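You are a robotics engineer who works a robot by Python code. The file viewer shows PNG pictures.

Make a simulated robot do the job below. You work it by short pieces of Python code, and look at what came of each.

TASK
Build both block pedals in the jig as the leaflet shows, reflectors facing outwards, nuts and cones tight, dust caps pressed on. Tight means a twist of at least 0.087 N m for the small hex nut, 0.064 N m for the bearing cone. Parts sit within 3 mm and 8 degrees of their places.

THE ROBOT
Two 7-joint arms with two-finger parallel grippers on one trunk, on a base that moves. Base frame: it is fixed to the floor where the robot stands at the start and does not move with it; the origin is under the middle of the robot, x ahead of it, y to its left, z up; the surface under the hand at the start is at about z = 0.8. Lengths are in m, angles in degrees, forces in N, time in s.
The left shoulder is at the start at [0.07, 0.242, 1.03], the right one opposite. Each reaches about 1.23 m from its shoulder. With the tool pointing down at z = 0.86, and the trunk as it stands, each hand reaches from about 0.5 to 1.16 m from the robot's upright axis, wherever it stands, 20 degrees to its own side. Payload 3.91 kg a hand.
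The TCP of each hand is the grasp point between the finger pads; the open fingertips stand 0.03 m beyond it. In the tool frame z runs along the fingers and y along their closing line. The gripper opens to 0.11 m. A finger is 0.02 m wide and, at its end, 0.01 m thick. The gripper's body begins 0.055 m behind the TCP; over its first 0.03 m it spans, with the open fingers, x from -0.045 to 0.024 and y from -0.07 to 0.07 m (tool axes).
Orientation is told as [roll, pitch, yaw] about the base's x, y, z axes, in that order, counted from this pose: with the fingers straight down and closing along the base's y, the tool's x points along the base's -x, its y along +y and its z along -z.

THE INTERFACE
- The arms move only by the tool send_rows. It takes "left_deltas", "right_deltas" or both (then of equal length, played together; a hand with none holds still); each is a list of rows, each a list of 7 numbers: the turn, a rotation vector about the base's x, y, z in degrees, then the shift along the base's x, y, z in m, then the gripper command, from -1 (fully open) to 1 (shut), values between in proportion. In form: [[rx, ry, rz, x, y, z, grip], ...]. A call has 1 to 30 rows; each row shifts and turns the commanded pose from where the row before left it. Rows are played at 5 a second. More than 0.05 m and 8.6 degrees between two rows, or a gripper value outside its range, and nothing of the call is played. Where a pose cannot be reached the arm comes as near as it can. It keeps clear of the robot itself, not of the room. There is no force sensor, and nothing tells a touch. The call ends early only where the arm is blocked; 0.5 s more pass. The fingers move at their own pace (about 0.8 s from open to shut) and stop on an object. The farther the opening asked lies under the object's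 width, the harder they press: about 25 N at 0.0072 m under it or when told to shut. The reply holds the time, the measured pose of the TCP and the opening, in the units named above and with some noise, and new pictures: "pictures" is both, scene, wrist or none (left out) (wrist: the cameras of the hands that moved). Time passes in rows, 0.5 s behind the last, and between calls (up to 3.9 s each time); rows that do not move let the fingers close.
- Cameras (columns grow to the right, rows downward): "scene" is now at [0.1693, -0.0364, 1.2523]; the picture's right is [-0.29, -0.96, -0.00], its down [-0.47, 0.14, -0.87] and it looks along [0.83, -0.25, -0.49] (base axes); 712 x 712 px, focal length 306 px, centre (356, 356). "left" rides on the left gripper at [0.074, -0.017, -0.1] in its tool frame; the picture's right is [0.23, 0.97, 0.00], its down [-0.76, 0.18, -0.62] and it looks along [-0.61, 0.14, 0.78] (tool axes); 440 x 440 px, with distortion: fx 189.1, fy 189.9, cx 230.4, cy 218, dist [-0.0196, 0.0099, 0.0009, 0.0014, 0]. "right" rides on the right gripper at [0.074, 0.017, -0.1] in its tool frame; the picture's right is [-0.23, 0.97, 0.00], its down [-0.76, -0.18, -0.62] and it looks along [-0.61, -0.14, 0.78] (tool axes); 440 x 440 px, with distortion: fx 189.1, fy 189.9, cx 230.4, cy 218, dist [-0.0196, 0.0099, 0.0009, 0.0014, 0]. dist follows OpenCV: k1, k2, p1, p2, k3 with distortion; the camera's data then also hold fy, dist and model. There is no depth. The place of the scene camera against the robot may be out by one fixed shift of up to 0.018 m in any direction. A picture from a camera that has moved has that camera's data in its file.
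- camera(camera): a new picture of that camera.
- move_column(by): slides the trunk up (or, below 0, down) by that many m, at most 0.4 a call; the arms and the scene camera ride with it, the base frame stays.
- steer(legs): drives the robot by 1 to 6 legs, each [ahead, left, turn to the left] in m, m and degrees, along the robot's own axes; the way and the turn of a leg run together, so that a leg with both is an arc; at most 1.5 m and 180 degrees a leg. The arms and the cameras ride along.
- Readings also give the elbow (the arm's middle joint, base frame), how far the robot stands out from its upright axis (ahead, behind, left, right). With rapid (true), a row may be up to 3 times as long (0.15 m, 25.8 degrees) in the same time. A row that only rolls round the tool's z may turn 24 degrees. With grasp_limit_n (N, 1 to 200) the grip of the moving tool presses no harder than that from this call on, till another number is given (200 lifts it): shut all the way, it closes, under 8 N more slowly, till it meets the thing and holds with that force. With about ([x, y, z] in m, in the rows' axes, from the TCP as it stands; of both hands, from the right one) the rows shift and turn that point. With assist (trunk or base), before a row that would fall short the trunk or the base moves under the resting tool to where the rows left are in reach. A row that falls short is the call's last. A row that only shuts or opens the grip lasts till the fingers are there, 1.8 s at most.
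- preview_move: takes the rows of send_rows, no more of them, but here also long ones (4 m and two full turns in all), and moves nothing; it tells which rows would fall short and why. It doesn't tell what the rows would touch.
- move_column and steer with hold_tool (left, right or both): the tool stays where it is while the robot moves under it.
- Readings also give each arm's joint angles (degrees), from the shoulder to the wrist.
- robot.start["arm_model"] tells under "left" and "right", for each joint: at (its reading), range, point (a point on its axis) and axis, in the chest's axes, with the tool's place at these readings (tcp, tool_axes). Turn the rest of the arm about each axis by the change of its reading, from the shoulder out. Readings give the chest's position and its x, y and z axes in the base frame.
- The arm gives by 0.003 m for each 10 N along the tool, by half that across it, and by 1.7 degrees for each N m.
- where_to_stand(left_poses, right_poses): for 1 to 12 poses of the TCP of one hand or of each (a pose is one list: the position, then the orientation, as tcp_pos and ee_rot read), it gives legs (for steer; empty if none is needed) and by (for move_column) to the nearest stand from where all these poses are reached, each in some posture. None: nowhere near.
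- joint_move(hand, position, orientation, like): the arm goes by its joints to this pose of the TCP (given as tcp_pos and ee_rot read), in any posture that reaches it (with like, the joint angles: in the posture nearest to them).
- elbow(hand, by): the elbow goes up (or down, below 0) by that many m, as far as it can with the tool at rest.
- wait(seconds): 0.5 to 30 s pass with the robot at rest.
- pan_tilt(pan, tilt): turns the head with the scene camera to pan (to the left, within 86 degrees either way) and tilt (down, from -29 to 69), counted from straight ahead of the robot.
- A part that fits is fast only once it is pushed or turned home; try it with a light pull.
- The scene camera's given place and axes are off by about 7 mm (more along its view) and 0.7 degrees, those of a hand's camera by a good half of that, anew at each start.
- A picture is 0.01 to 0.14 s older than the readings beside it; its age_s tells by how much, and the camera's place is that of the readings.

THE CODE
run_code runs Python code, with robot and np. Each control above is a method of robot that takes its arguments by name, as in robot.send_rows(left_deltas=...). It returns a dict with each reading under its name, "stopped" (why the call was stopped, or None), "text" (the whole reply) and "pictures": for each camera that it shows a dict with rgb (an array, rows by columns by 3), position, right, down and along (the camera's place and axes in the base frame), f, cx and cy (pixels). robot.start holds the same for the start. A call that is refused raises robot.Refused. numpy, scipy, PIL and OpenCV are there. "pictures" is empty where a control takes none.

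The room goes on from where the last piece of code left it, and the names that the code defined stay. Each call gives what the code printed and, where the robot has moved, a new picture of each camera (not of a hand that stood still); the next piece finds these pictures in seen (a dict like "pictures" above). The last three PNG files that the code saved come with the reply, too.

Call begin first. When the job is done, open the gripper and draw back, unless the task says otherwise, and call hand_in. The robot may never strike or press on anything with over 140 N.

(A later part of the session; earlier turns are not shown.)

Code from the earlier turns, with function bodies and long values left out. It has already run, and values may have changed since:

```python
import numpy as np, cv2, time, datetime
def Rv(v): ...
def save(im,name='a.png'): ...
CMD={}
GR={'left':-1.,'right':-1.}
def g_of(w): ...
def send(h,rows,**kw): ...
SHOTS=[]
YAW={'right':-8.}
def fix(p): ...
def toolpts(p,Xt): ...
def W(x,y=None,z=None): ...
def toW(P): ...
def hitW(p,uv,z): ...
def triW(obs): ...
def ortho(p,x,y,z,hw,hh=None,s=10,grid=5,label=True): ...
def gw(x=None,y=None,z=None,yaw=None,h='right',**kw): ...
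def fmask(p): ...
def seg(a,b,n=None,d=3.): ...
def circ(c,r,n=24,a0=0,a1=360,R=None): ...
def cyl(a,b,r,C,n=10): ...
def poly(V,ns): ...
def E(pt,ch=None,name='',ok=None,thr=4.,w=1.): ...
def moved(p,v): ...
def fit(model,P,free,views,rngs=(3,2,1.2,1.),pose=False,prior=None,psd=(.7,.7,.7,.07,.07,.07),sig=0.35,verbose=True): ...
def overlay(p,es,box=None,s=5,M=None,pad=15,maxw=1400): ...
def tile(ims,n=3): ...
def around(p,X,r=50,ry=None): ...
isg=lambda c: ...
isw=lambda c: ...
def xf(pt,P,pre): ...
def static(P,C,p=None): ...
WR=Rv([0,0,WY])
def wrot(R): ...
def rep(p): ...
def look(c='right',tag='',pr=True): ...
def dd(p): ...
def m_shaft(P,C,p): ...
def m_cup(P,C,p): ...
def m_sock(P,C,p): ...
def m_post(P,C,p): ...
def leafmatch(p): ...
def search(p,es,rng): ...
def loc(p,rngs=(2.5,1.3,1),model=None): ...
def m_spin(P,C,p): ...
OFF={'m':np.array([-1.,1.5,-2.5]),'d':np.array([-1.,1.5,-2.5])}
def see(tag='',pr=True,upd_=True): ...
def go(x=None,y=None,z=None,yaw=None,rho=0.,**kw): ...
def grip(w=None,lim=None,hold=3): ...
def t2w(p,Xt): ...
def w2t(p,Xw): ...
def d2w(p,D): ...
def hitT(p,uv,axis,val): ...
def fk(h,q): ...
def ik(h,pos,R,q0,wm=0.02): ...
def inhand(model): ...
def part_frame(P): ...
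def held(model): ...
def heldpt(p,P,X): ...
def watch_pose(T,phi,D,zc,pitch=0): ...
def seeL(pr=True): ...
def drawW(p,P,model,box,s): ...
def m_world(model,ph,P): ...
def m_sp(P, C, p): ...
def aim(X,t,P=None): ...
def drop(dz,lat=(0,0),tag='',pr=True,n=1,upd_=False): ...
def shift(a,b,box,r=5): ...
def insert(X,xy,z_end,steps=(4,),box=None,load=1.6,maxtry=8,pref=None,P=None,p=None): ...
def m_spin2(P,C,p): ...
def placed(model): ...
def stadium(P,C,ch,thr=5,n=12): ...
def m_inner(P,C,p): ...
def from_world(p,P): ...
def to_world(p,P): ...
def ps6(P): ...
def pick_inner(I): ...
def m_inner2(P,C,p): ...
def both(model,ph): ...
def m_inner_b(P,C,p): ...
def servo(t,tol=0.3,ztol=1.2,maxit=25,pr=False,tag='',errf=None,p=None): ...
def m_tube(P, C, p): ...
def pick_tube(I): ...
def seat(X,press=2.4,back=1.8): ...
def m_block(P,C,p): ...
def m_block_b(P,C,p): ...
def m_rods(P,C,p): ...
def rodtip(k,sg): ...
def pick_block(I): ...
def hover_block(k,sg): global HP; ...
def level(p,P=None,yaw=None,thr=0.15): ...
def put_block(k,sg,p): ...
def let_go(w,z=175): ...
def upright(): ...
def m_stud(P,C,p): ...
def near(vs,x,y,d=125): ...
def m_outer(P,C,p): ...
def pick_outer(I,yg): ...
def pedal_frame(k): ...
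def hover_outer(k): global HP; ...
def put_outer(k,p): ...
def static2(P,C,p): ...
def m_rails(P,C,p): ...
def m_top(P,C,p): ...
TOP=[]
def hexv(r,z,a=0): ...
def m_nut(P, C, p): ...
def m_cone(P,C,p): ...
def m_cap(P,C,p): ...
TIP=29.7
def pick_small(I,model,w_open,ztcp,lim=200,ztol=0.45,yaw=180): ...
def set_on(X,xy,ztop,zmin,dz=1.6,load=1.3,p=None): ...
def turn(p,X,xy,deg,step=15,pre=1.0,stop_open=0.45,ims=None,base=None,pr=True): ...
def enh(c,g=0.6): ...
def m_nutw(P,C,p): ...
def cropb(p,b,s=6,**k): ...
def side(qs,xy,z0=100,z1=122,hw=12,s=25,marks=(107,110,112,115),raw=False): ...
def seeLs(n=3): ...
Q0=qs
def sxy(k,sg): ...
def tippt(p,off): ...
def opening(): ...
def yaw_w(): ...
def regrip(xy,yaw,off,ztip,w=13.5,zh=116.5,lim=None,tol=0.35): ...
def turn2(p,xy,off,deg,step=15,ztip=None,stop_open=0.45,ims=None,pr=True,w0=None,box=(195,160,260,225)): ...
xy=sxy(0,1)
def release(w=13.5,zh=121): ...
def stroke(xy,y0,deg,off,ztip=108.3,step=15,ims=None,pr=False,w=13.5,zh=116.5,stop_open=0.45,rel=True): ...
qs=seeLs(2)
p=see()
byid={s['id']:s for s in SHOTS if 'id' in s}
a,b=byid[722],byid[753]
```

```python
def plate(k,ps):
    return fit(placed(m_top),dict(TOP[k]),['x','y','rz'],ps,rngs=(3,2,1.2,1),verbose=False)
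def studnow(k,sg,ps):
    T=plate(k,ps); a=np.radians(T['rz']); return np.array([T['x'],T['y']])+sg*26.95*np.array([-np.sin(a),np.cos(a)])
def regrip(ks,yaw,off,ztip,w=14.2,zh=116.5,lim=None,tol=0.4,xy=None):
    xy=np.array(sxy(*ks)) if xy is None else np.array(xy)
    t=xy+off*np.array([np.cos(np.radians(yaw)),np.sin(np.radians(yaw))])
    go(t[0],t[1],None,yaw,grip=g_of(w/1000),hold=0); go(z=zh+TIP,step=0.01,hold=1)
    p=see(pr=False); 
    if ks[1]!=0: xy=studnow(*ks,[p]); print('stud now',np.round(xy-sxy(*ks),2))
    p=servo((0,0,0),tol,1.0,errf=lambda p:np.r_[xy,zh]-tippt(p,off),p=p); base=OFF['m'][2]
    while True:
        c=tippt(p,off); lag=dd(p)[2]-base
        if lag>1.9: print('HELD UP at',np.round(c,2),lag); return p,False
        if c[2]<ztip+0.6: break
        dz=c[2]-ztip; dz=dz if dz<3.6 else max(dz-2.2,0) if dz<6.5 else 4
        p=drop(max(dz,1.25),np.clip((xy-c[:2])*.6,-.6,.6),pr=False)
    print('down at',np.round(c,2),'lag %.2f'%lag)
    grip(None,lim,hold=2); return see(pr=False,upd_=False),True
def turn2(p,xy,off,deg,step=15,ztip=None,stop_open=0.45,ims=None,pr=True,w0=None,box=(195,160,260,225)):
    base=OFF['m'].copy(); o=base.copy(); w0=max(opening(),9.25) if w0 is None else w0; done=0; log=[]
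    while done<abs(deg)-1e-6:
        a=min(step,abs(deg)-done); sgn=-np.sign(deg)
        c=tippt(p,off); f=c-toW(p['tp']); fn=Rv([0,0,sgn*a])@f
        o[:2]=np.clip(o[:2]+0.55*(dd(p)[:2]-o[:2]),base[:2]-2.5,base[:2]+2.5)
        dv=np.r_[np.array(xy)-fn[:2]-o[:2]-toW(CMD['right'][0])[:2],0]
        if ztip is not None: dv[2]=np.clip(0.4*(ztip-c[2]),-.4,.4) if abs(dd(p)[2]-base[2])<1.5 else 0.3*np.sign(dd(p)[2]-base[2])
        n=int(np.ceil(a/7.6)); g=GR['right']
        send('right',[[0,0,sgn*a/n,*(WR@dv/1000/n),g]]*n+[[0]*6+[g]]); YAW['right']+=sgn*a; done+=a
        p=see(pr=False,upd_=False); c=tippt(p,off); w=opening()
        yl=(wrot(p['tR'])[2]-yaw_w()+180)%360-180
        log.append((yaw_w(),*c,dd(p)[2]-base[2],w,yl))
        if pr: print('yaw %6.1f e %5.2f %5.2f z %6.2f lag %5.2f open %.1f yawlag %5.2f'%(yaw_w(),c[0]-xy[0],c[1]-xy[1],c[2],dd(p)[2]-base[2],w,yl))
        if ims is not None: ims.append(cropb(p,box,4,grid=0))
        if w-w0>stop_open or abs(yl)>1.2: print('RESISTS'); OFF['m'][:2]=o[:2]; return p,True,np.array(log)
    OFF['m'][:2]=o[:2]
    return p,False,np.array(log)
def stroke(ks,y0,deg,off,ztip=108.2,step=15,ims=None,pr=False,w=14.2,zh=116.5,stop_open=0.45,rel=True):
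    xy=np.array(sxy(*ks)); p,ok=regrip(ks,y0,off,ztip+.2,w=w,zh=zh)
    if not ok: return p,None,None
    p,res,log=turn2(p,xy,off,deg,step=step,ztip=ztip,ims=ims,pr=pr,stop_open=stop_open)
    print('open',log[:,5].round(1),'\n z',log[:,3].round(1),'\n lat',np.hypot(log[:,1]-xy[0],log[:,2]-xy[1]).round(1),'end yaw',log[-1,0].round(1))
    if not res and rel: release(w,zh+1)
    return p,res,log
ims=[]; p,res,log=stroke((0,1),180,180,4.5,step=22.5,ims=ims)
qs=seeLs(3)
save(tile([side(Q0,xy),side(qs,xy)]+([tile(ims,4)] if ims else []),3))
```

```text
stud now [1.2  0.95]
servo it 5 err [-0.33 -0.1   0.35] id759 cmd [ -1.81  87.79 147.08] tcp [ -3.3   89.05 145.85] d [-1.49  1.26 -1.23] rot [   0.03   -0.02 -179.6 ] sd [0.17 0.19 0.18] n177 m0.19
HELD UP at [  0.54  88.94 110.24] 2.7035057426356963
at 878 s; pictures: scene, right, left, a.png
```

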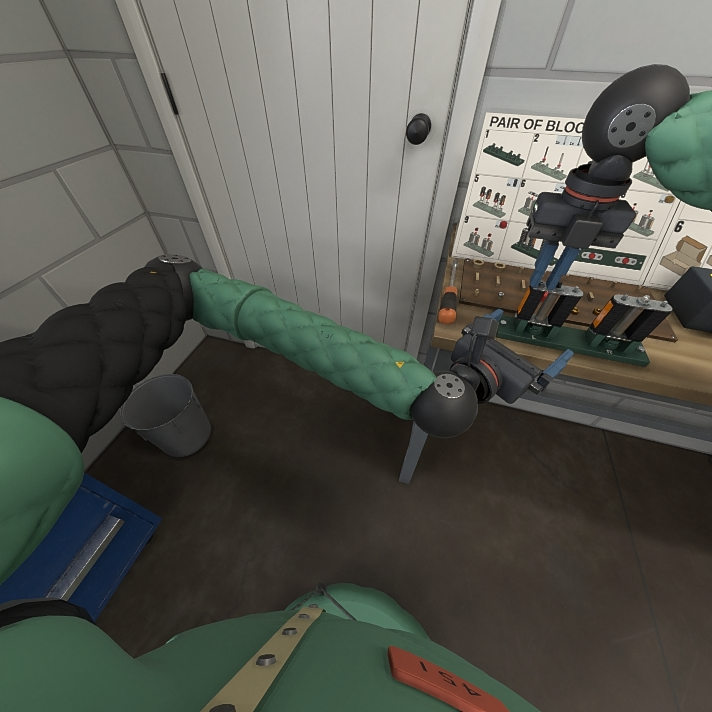

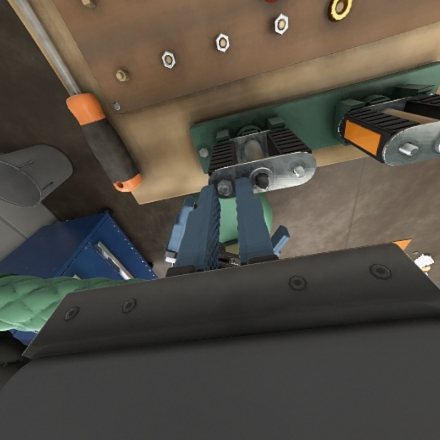

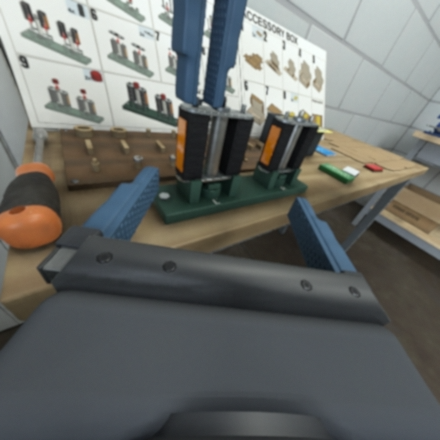

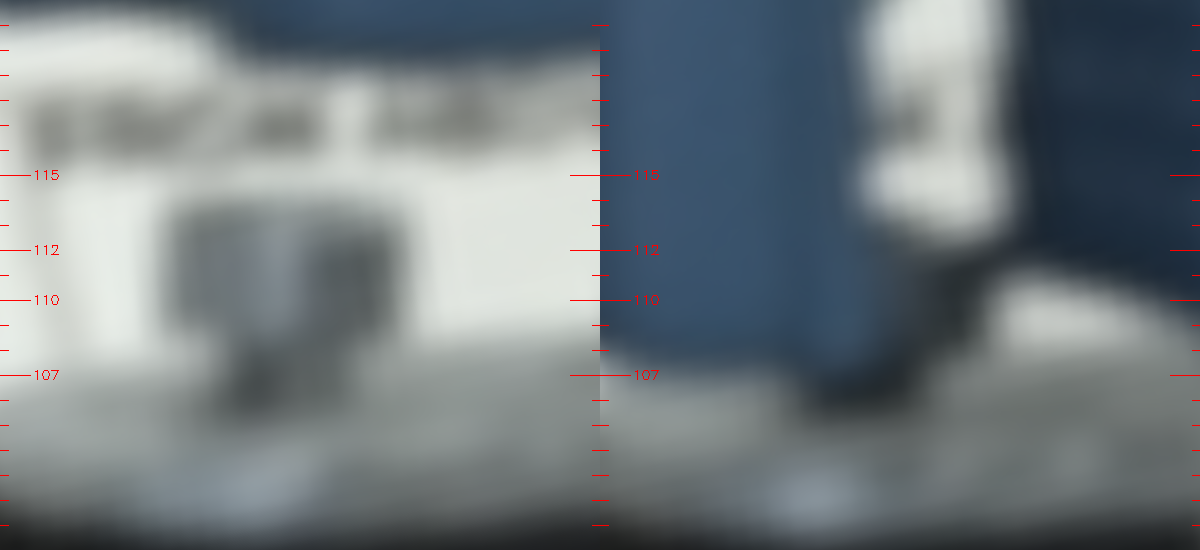

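```python
p=drop(-3.2,pr=False); print(tippt(p,4.5)); grip(11.3,hold=2); p=see(upd_=False); c=tippt(p,4.5); print(c)
p=drop(c[2]-108.3,(0,0.3)); print(tippt(p,4.5))
grip(None,hold=2); p=see(upd_=False); print(tippt(p,4.5), studnow(0,1,[p]))
ims=[]; p,res,log=turn2(p,xy,4.5,180,step=22.5,ztip=108.2,ims=ims)
if not res: release(12.8,118)
qs=seeLs(3); p=see(); print(studnow(0,1,[p])-xy)
save(tile([side(Q0,xy),side(qs,xy)]+([tile(ims,4)] if ims else []),3))
```

```text
[  0.9531  88.6602 110.3551]
opening 11.1
id767 cmd [ -1.63  88.1  141.21] tcp [ -4.04  89.03 140.61] d [-2.41  0.93 -0.6 ] rot [   0.05   -0.04 -179.59] sd [0.17 0.19 0.22] n166 m0.18
[  0.4365  89.3869 110.9019]
id768 cmd [ -1.63  88.4  138.6 ] tcp [ -4.21  88.78 138.  ] d [-2.57  0.38 -0.61] rot [   0.07   -0.03 -179.61] sd [0.16 0.18 0.21] n163 m0.18
[  0.2762  89.1272 108.2924]
opening 9.3
id769 cmd [ -1.63  88.4  138.6 ] tcp [ -4.32  88.81 138.11] d [-2.69  0.41 -0.49] rot [   0.06   -0.13 -179.56] sd [0.17 0.18 0.22] n159 m0.17
[  0.1082  89.1647 108.4028] [ 0.6874 89.2139]
yaw  157.5 e  0.09  0.17 z 107.66 lag -0.36 open 9.4 yawlag  0.14
yaw  135.0 e -0.43 -0.31 z 107.38 lag -0.88 open 9.4 yawlag  0.33
yaw  112.5 e -0.22  0.18 z 107.36 lag -1.23 open 9.4 yawlag  0.16
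yaw   90.0 e -0.27  0.20 z 108.13 lag -0.79 open 9.3 yawlag  0.12
yaw   67.5 e  0.11  0.74 z 107.82 lag -1.12 open 9.3 yawlag  0.01
yaw   45.0 e -1.06  0.01 z 108.31 lag -0.80 open 9.3 yawlag -0.00
yaw   22.5 e -0.71  0.39 z 109.43 lag  0.36 open 9.3 yawlag  0.20
yaw    0.0 e  0.36  0.46 z 108.72 lag  0.04 open 9.3 yawlag -0.06
opening 13.3
id781 cmd [  7.64  87.18 148.47] tcp [  4.78  88.64 147.53] d [-2.87  1.47 -0.94] rot [0.29 0.1  0.1 ] sd [0.14 0.12 0.16] n320 m0.11
[0.0441 0.6365]
at 891 s; pictures: scene, right, left
```

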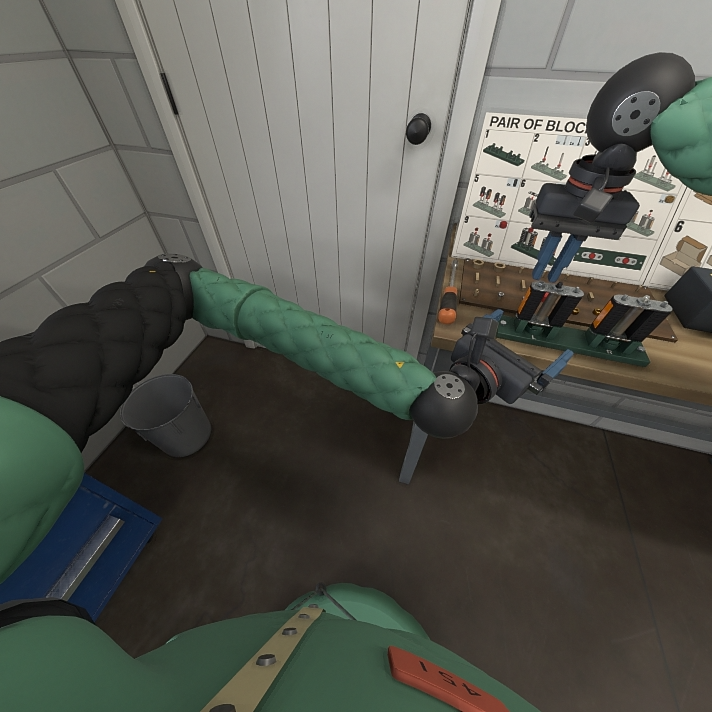

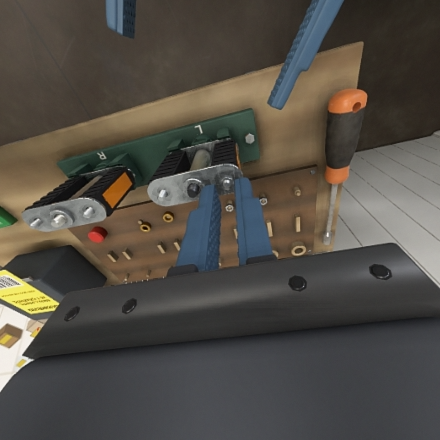

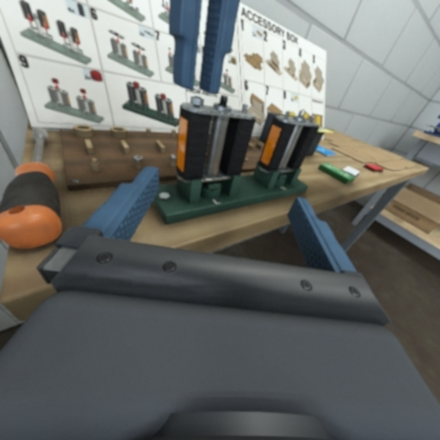

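```python
save(tile([side(Q0,xy),side(qs,xy)]+([tile(ims,4)] if ims else []),3),'b.png')
```

```text
at 891 s; pictures: none, as the robot has not moved
```

```python
save(tile([side(Q0,xy),side(qs,xy)],2),'b.png'); save(tile(ims,4),'c.png')
```

```text
at 891 s; pictures: b.png, c.png
```

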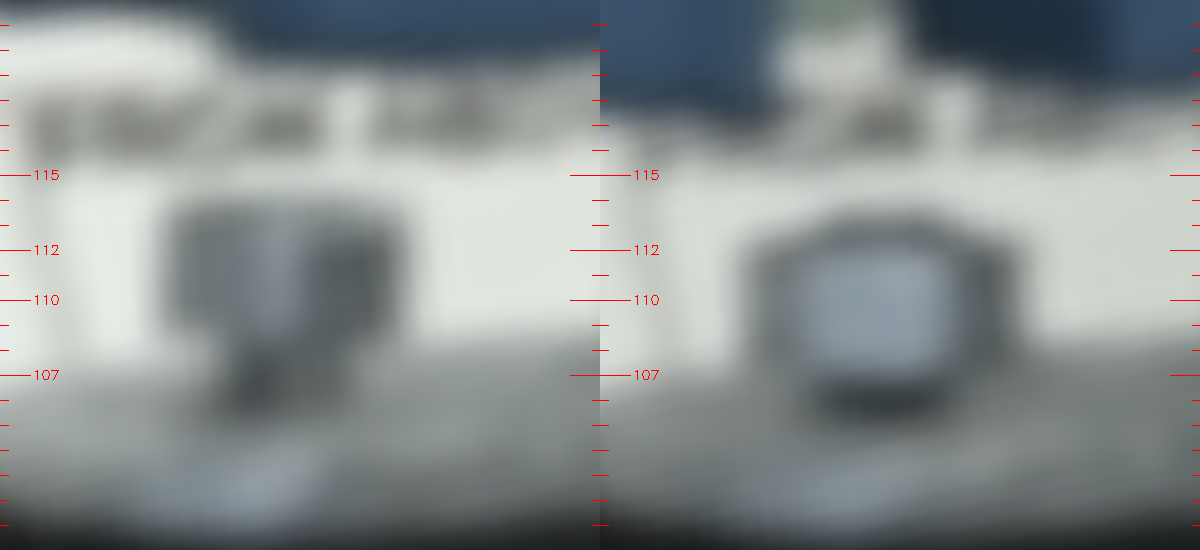

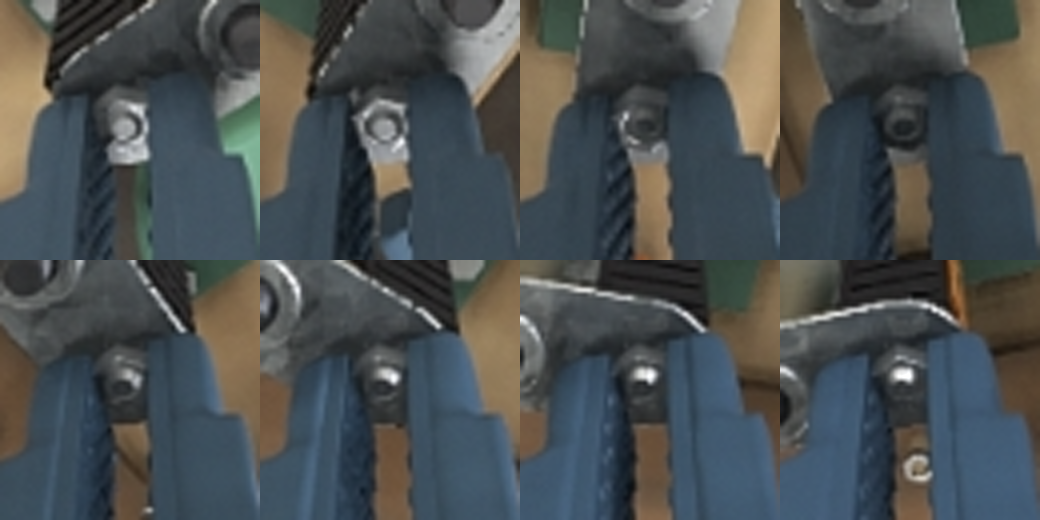

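```python
def stroke(ks,y0,deg,off,ztip=107.9,step=15,ims=None,pr=False,w=16,zh=116.5,stop_open=0.45,rel=True,wr=12.8):
    xy=np.array(sxy(*ks)); p,ok=regrip(ks,y0,off,ztip+.2,w=w,zh=zh,tol=0.7)
    if not ok: return p,None,None
    zt=min(ztip,tippt(p,off)[2]-0.2)
    p,res,log=turn2(p,xy,off,deg,step=step,ztip=max(zt,107.2),ims=ims,pr=pr,stop_open=stop_open)
    print('open',log[:,5].round(1),'\n z',log[:,3].round(1),'\n lat',np.hypot(log[:,1]-xy[0],log[:,2]-xy[1]).round(1),'end yaw',log[-1,0].round(1))
    if not res and rel: release(wr,zh+1)
    return p,res,log
for i in range(3):
    ims=[]; p,res,log=stroke((0,1),120,120,4.5,step=15,ims=ims)
    if res is not False: break
qs=seeLs(3)
save(tile([side(Q0,xy),side(qs,xy)],2),'b.png')
if ims: save(tile(ims,4),'c.png')
```

```text
stud now [0.99 0.41]
servo it 0 err [-0.2   0.04  0.31] id782 cmd [  0.67  90.74 147.04] tcp [ -1.55  92.37 145.92] d [-2.21  1.63 -1.12] rot [  0.21  -0.28 119.98] sd [0.15 0.17 0.16] n211 m0.10
down at [  1.18  88.28 107.98] lag 0.07
opening 9.4
open [9.4 9.4 9.4 9.4 9.4 9.5 9.4 9.4] 
 z [108.3 108.5 108.1 108.1 108.  106.1 107.1 107.6] 
 lat [0.2 0.4 0.4 0.6 0.9 0.8 1.  0.3] end yaw 0.0
opening 13.2
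stud now [1.48 0.21]
servo it 1 err [-0.61 -0.05  0.01] id796 cmd [  0.51  90.5  146.48] tcp [ -0.65  92.26 146.21] d [-1.16  1.76 -0.27] rot [  0.17  -0.28 119.83] sd [0.15 0.17 0.16] n208 m0.09
down at [  1.3   88.13 108.26] lag 0.06
opening 9.4
open [9.4 9.4 9.4 9.4 9.4 9.4 9.4 9.4] 
 z [108.4 108.2 107.6 107.4 107.4 107.5 107.3 107.3] 
 lat [0.3 0.1 0.2 0.7 0.8 0.5 0.4 0.4] end yaw 0.0
opening 12.3
stud now [ 1.03 -0.01]
servo it 0 err [-0.46 -0.36  0.94] id809 cmd [ -0.39  89.84 146.67] tcp [ -1.39  92.39 145.27] d [-1.    2.55 -1.4 ] rot [  0.05  -0.07 120.21] sd [0.15 0.17 0.16] n209 m0.09
down at [  0.42  87.81 107.4 ] lag -0.43
opening 9.4
open [9.4 9.4 8.9 9.3 9.2 9.2 9.2 9.2] 
 z [107.4 107.2 106.9 107.1 107.2 107.5 107.4 107.1] 
 lat [0.5 0.8 0.2 0.2 0.4 0.1 0.4 0.5] end yaw 0.0
opening 13.4
at 938 s; pictures: scene, left, b.png, c.png
```

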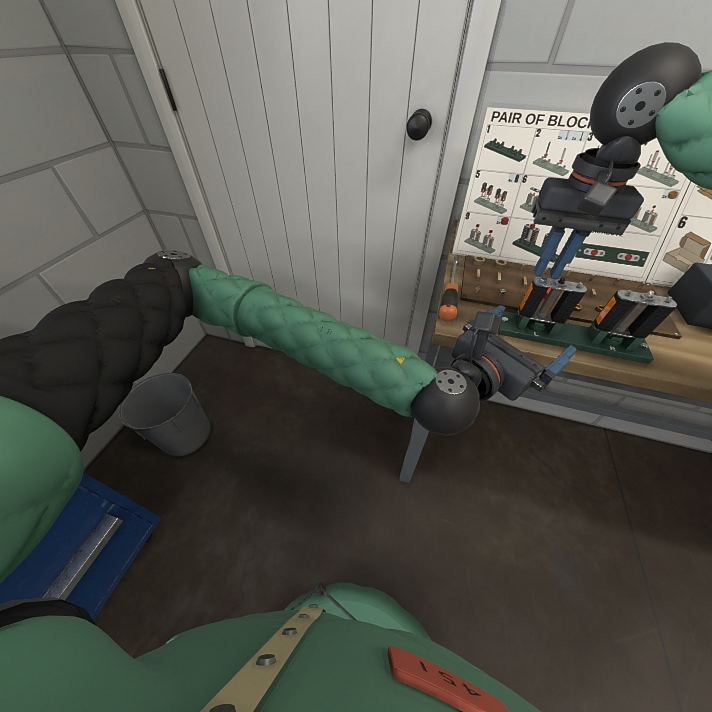

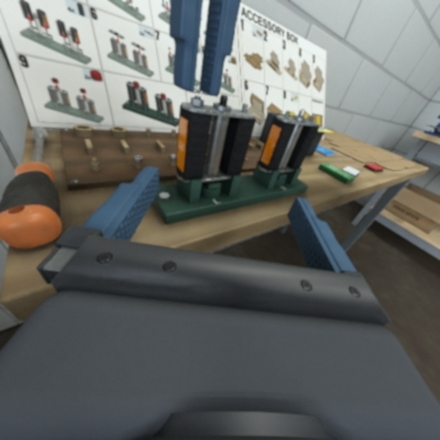

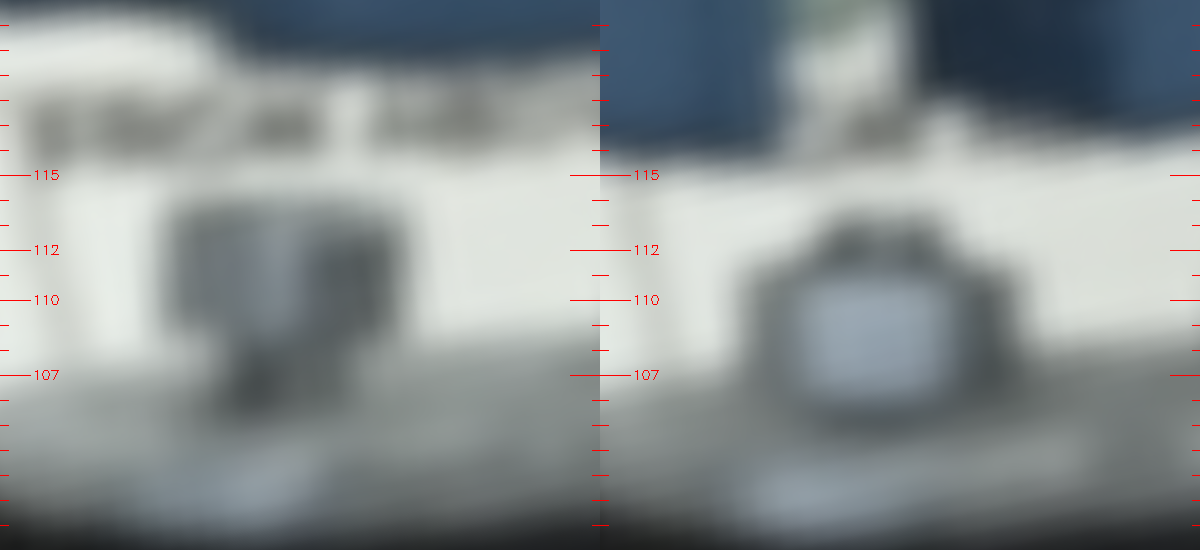

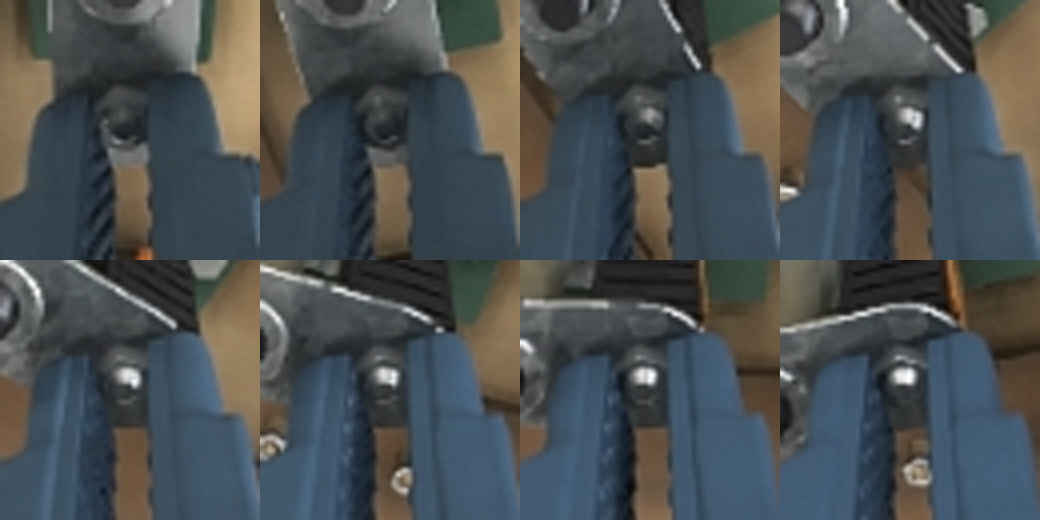

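```python
ims=[]; p,res,log=stroke((0,1),120,120,4.5,ztip=107.4,step=10,ims=ims,pr=True)
qs=seeLs(2)
save(tile([side(Q0,xy),side(qs,xy)],2),'b.png')
if ims: save(tile(ims,6),'c.png')
```

```text
stud now [0.7  0.59]
servo it 4 err [ 0.2  -0.49  0.33] id829 cmd [ -1.44  91.59 146.79] tcp [ -2.25  93.12 145.88] d [-0.82  1.53 -0.91] rot [  0.25  -0.19 120.06] sd [0.15 0.17 0.16] n207 m0.07
down at [ -0.21  88.4  107.56] lag 0.96
opening 9.2
yaw  110.0 e -0.65 -0.03 z 107.76 lag  1.28 open 9.2 yawlag  0.32
yaw  100.0 e -0.43 -0.02 z 107.46 lag  1.13 open 9.2 yawlag  0.26
yaw   90.0 e  0.17  0.21 z 107.54 lag  1.22 open 9.2 yawlag  0.31
yaw   80.0 e  0.31  0.29 z 107.42 lag  1.17 open 9.2 yawlag  0.30
yaw   70.0 e  0.22  0.21 z 107.44 lag  1.19 open 9.2 yawlag  0.21
yaw   60.0 e -0.30  0.27 z 107.25 lag  1.03 open 9.2 yawlag  0.14
yaw   50.0 e  0.24  0.19 z 107.01 lag  0.70 open 9.2 yawlag  0.04
yaw   40.0 e  0.09  0.47 z 107.17 lag  0.71 open 9.2 yawlag -0.05
yaw   30.0 e  0.14 -0.02 z 107.26 lag  0.73 open 9.2 yawlag  0.20
yaw   20.0 e  0.43  0.12 z 107.23 lag  0.63 open 9.2 yawlag  0.22
yaw   10.0 e  0.94  0.32 z 107.19 lag  0.51 open 9.2 yawlag  0.31
yaw    0.0 e  0.24  0.84 z 106.96 lag  0.22 open 9.2 yawlag  0.18
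open [9.2 9.2 9.2 9.2 9.2 9.2 9.2 9.2 9.2 9.2 9.2 9.2] 
 z [107.8 107.5 107.5 107.4 107.4 107.3 107.  107.2 107.3 107.2 107.2 107. ] 
 lat [0.7 0.4 0.3 0.4 0.3 0.4 0.3 0.5 0.1 0.4 1.  0.9] end yaw 0.0
opening 12.4
at 959 s; pictures: scene, b.png, c.png
```

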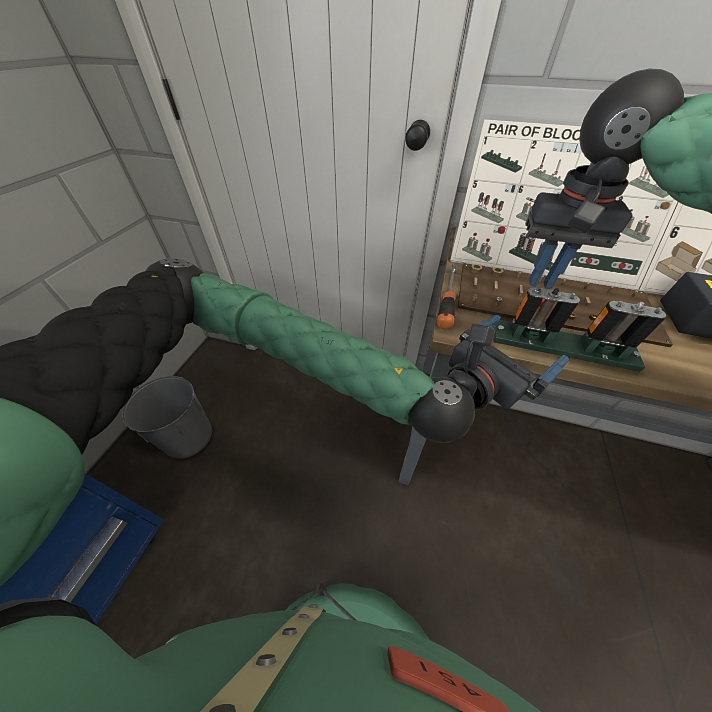

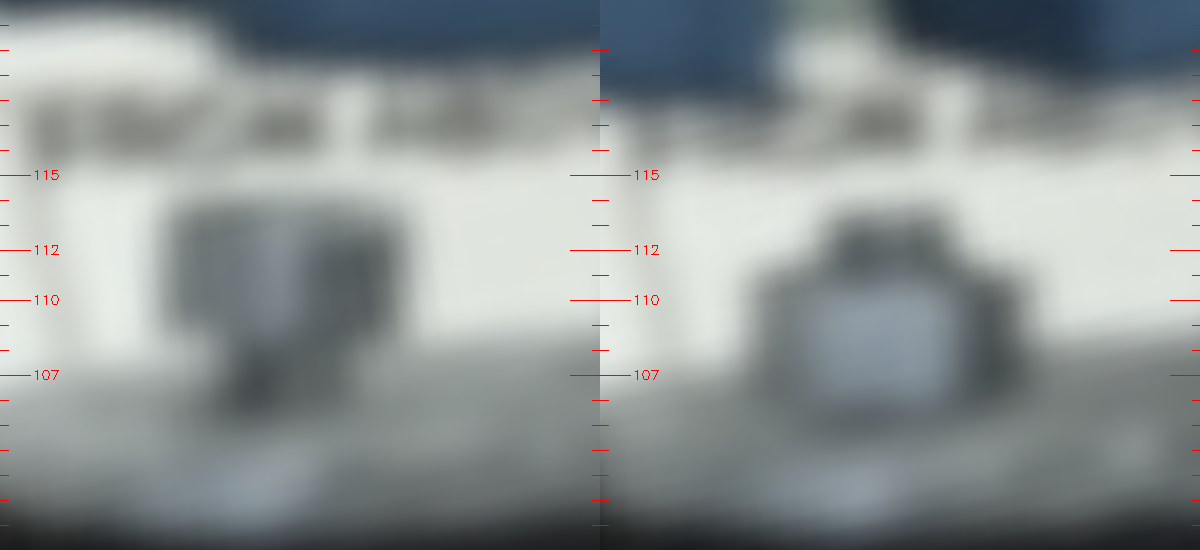

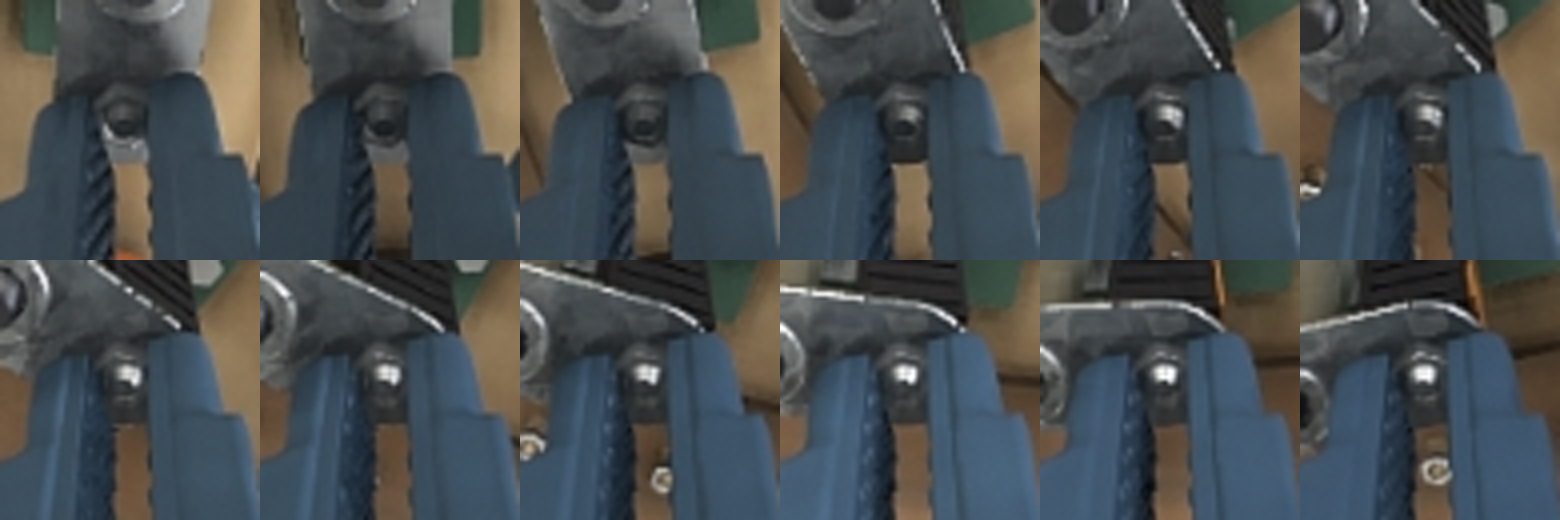

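```python
qprev=qs
ims=[]; p,res,log=stroke((0,1),120,120,4.5,ztip=107.4,step=10,ims=ims,pr=True)
qs=seeLs(2)
save(tile([side(qprev,xy),side(qs,xy)],2),'b.png')
if ims: save(tile(ims,6),'c.png')
```

```text
stud now [0.23 0.16]
servo it 0 err [0.54 0.43 0.24] id848 cmd [ -2.12  89.72 147.44] tcp [ -3.08  91.84 145.97] d [-0.97  2.12 -1.47] rot [  0.29  -0.07 120.26] sd [0.15 0.18 0.16] n209 m0.09
down at [  0.28  88.09 107.54] lag 0.01
opening 9.2
yaw  110.0 e  0.31  0.24 z 107.65 lag  0.28 open 9.2 yawlag  0.36
yaw  100.0 e  0.10 -0.02 z 107.54 lag  0.25 open 9.2 yawlag  0.10
yaw   90.0 e -0.36  0.71 z 108.23 lag  1.01 open 9.2 yawlag  0.56
yaw   80.0 e -0.94 -0.06 z 107.79 lag  0.89 open 9.2 yawlag  0.26
yaw   70.0 e  0.33 -0.57 z 107.49 lag  0.75 open 9.2 yawlag  0.13
yaw   60.0 e  0.64 -0.29 z 107.45 lag  0.73 open 9.2 yawlag  0.17
yaw   50.0 e -0.28  0.00 z 107.16 lag  0.47 open 9.2 yawlag  0.27
yaw   40.0 e  0.05  0.20 z 107.52 lag  0.72 open 9.2 yawlag  0.24
yaw   30.0 e -0.73  0.09 z 107.26 lag  0.52 open 9.2 yawlag  0.23
yaw   20.0 e -0.18  0.21 z 107.22 lag  0.40 open 9.2 yawlag  0.14
yaw   10.0 e -0.21 -0.33 z 107.37 lag  0.49 open 9.2 yawlag  0.14
yaw    0.0 e  0.64  0.28 z 107.21 lag  0.31 open 9.2 yawlag  0.03
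open [9.2 9.2 9.2 9.2 9.2 9.2 9.2 9.2 9.2 9.2 9.2 9.2] 
 z [107.7 107.5 108.2 107.8 107.5 107.5 107.2 107.5 107.3 107.2 107.4 107.2] 
 lat [0.4 0.1 0.8 0.9 0.7 0.7 0.3 0.2 0.7 0.3 0.4 0.7] end yaw 0.0
opening 13.1
at 978 s; pictures: scene, b.png, c.png
```

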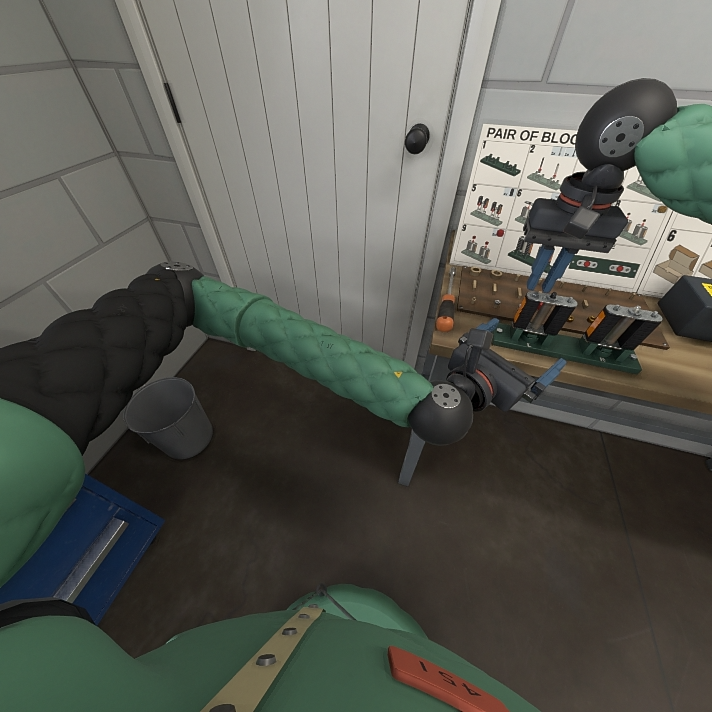

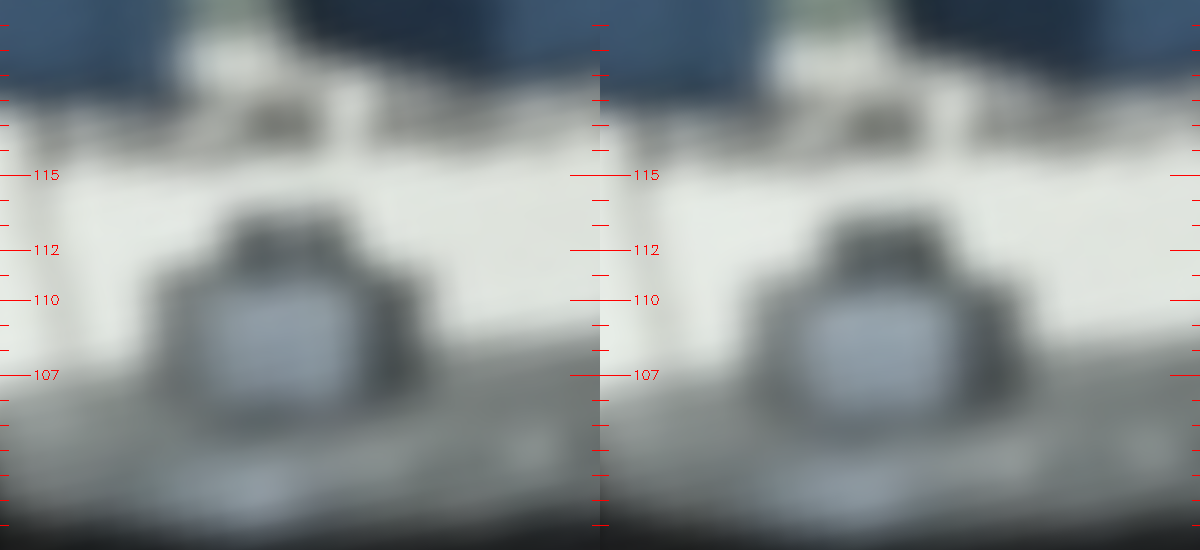

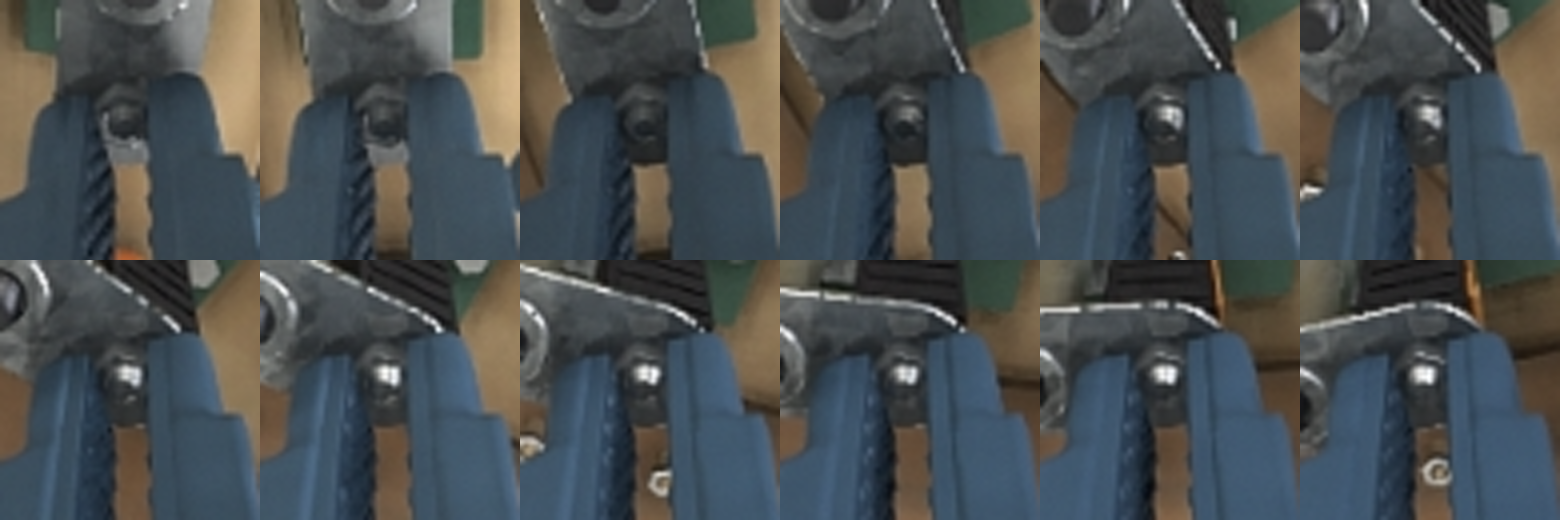

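```python
qprev=qs
ims=[]; p,res,log=stroke((0,1),120,120,4.5,ztip=107.2,step=10,ims=ims,pr=True)
qs=seeLs(2)
save(tile([side(qprev,xy),side(qs,xy)],2),'b.png')
if ims: save(tile(ims,6),'c.png')
```

```text
stud now [ 0.68 -0.01]
servo it 2 err [0.54 0.15 0.36] id869 cmd [ -2.    90.25 147.3 ] tcp [ -2.76  91.7  145.87] d [-0.76  1.46 -1.43] rot [ -0.18  -0.35 120.16] sd [0.15 0.18 0.17] n208 m0.11
down at [  0.16  87.96 107.74] lag 0.31
opening 9.4
yaw  110.0 e -0.13  0.32 z 107.41 lag  0.06 open 9.4 yawlag  0.23
yaw  100.0 e -0.34  0.25 z 106.86 lag -0.42 open 9.4 yawlag  0.19
yaw   90.0 e  0.58  0.13 z 107.19 lag -0.22 open 9.4 yawlag  0.47
yaw   80.0 e  0.76  0.17 z 107.11 lag -0.32 open 9.4 yawlag -0.01
yaw   70.0 e -0.12  1.54 z 106.88 lag -0.59 open 9.4 yawlag  0.25
yaw   60.0 e -0.58  0.24 z 107.57 lag -0.02 open 9.4 yawlag  0.13
yaw   50.0 e  0.02 -0.05 z 106.82 lag -0.63 open 9.4 yawlag  0.22
yaw   40.0 e  0.28 -0.72 z 107.49 lag -0.10 open 9.4 yawlag  0.17
yaw   30.0 e -0.33  0.32 z 107.06 lag -0.41 open 9.4 yawlag  0.17
yaw   20.0 e -0.44 -0.66 z 107.69 lag  0.16 open 9.4 yawlag  0.08
yaw   10.0 e  0.04  0.24 z 107.07 lag -0.27 open 9.4 yawlag  0.23
yaw    0.0 e  0.24 -0.13 z 107.16 lag -0.23 open 9.3 yawlag  0.19
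open [9.4 9.4 9.4 9.4 9.4 9.4 9.4 9.4 9.4 9.4 9.4 9.3] 
 z [107.4 106.9 107.2 107.1 106.9 107.6 106.8 107.5 107.1 107.7 107.1 107.2] 
 lat [0.3 0.4 0.6 0.8 1.5 0.6 0.1 0.8 0.5 0.8 0.2 0.3] end yaw 0.0
opening 13.3
at 998 s; pictures: scene, b.png, c.png
```

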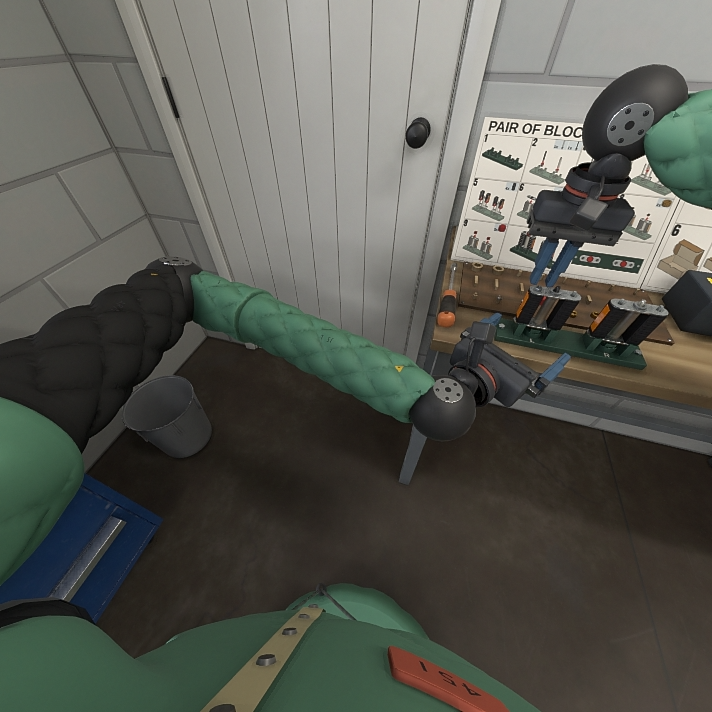

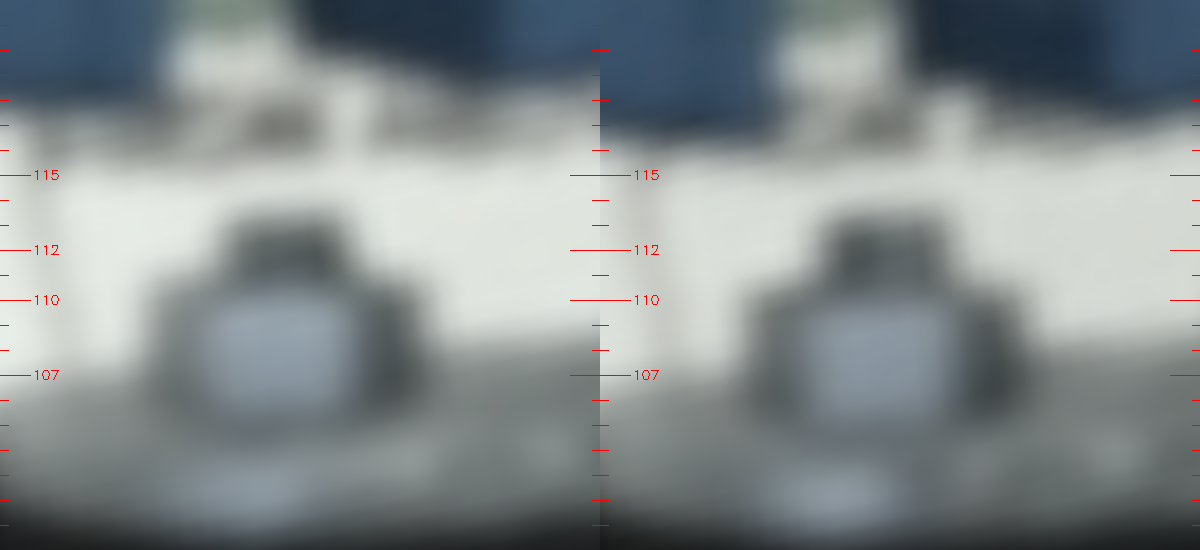

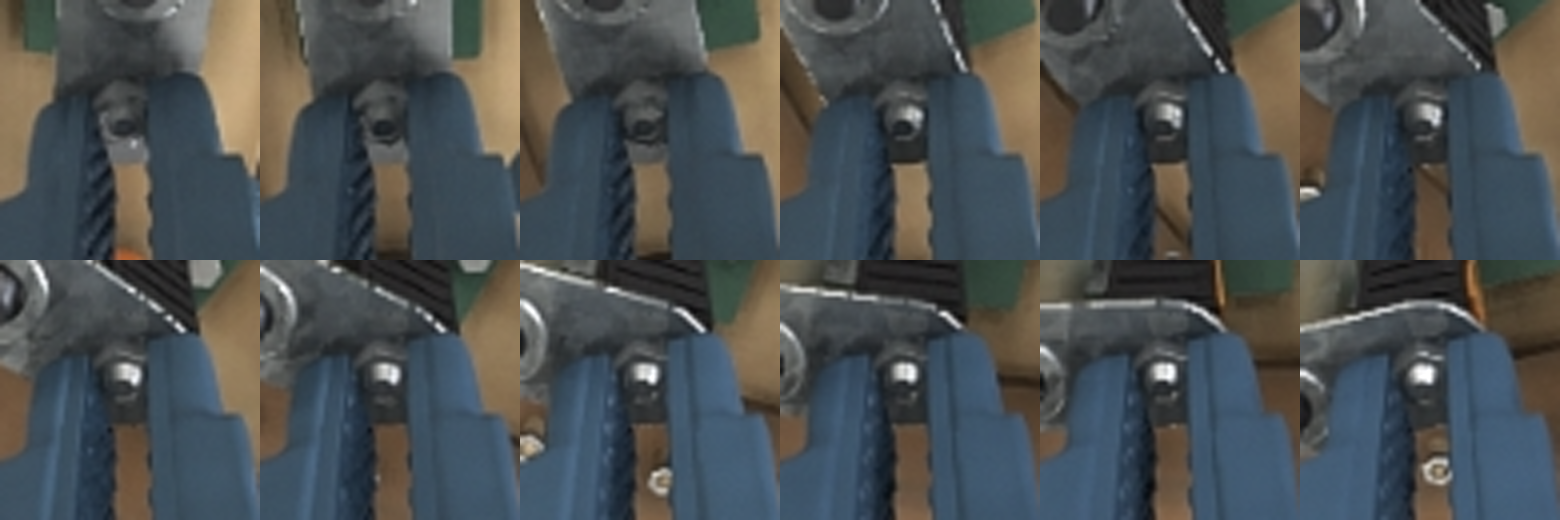

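```python
qprev=qs
ims=[]; p,res,log=stroke((0,1),120,120,4.5,ztip=106.9,step=10,ims=ims,pr=True)
qs=seeLs(2)
save(tile([side(qprev,xy),side(qs,xy)],2),'b.png')
if ims: save(tile(ims,6),'c.png')
```

```text
stud now [0.89 0.49]
servo it 1 err [-0.09 -0.49  0.67] id889 cmd [ -0.79  89.75 146.62] tcp [ -2.01  93.01 145.53] d [-1.22  3.26 -1.09] rot [ -0.13   0.03 120.3 ] sd [0.15 0.17 0.16] n210 m0.09
down at [ -0.1   89.82 106.58] lag -0.02
opening 9.1
yaw  110.0 e  0.35  0.03 z 106.74 lag -0.17 open 9.1 yawlag  0.36
yaw  100.0 e  0.46  0.54 z 106.69 lag -0.41 open 9.1 yawlag  0.02
yaw   90.0 e  0.50 -0.24 z 106.88 lag -0.43 open 9.1 yawlag  0.12
yaw   80.0 e  0.74 -0.79 z 106.92 lag -0.49 open 9.1 yawlag  0.27
yaw   70.0 e  0.15 -0.45 z 106.62 lag -0.91 open 9.1 yawlag  0.39
yaw   60.0 e -0.07  0.05 z 106.71 lag -1.05 open 9.1 yawlag  0.42
yaw   50.0 e  0.04  0.92 z 106.47 lag -1.50 open 9.1 yawlag  0.46
yaw   40.0 e -0.04  0.00 z 106.85 lag -0.81 open 9.1 yawlag  0.47
yaw   30.0 e -0.04 -0.41 z 108.00 lag  0.21 open 9.1 yawlag  0.18
yaw   20.0 e -0.81  0.39 z 107.56 lag  0.09 open 9.1 yawlag  0.37
yaw   10.0 e -0.17  0.69 z 107.60 lag  0.25 open 9.1 yawlag  0.44
yaw    0.0 e -0.07 -0.07 z 106.78 lag -0.41 open 9.1 yawlag  0.16
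open [9.1 9.1 9.1 9.1 9.1 9.1 9.1 9.1 9.1 9.1 9.1 9.1] 
 z [106.7 106.7 106.9 106.9 106.6 106.7 106.5 106.9 108.  107.6 107.6 106.8] 
 lat [0.4 0.7 0.6 1.1 0.5 0.1 0.9 0.  0.4 0.9 0.7 0.1] end yaw 0.0
opening 12.3
at 1017 s; pictures: scene, left, b.png, c.png
```

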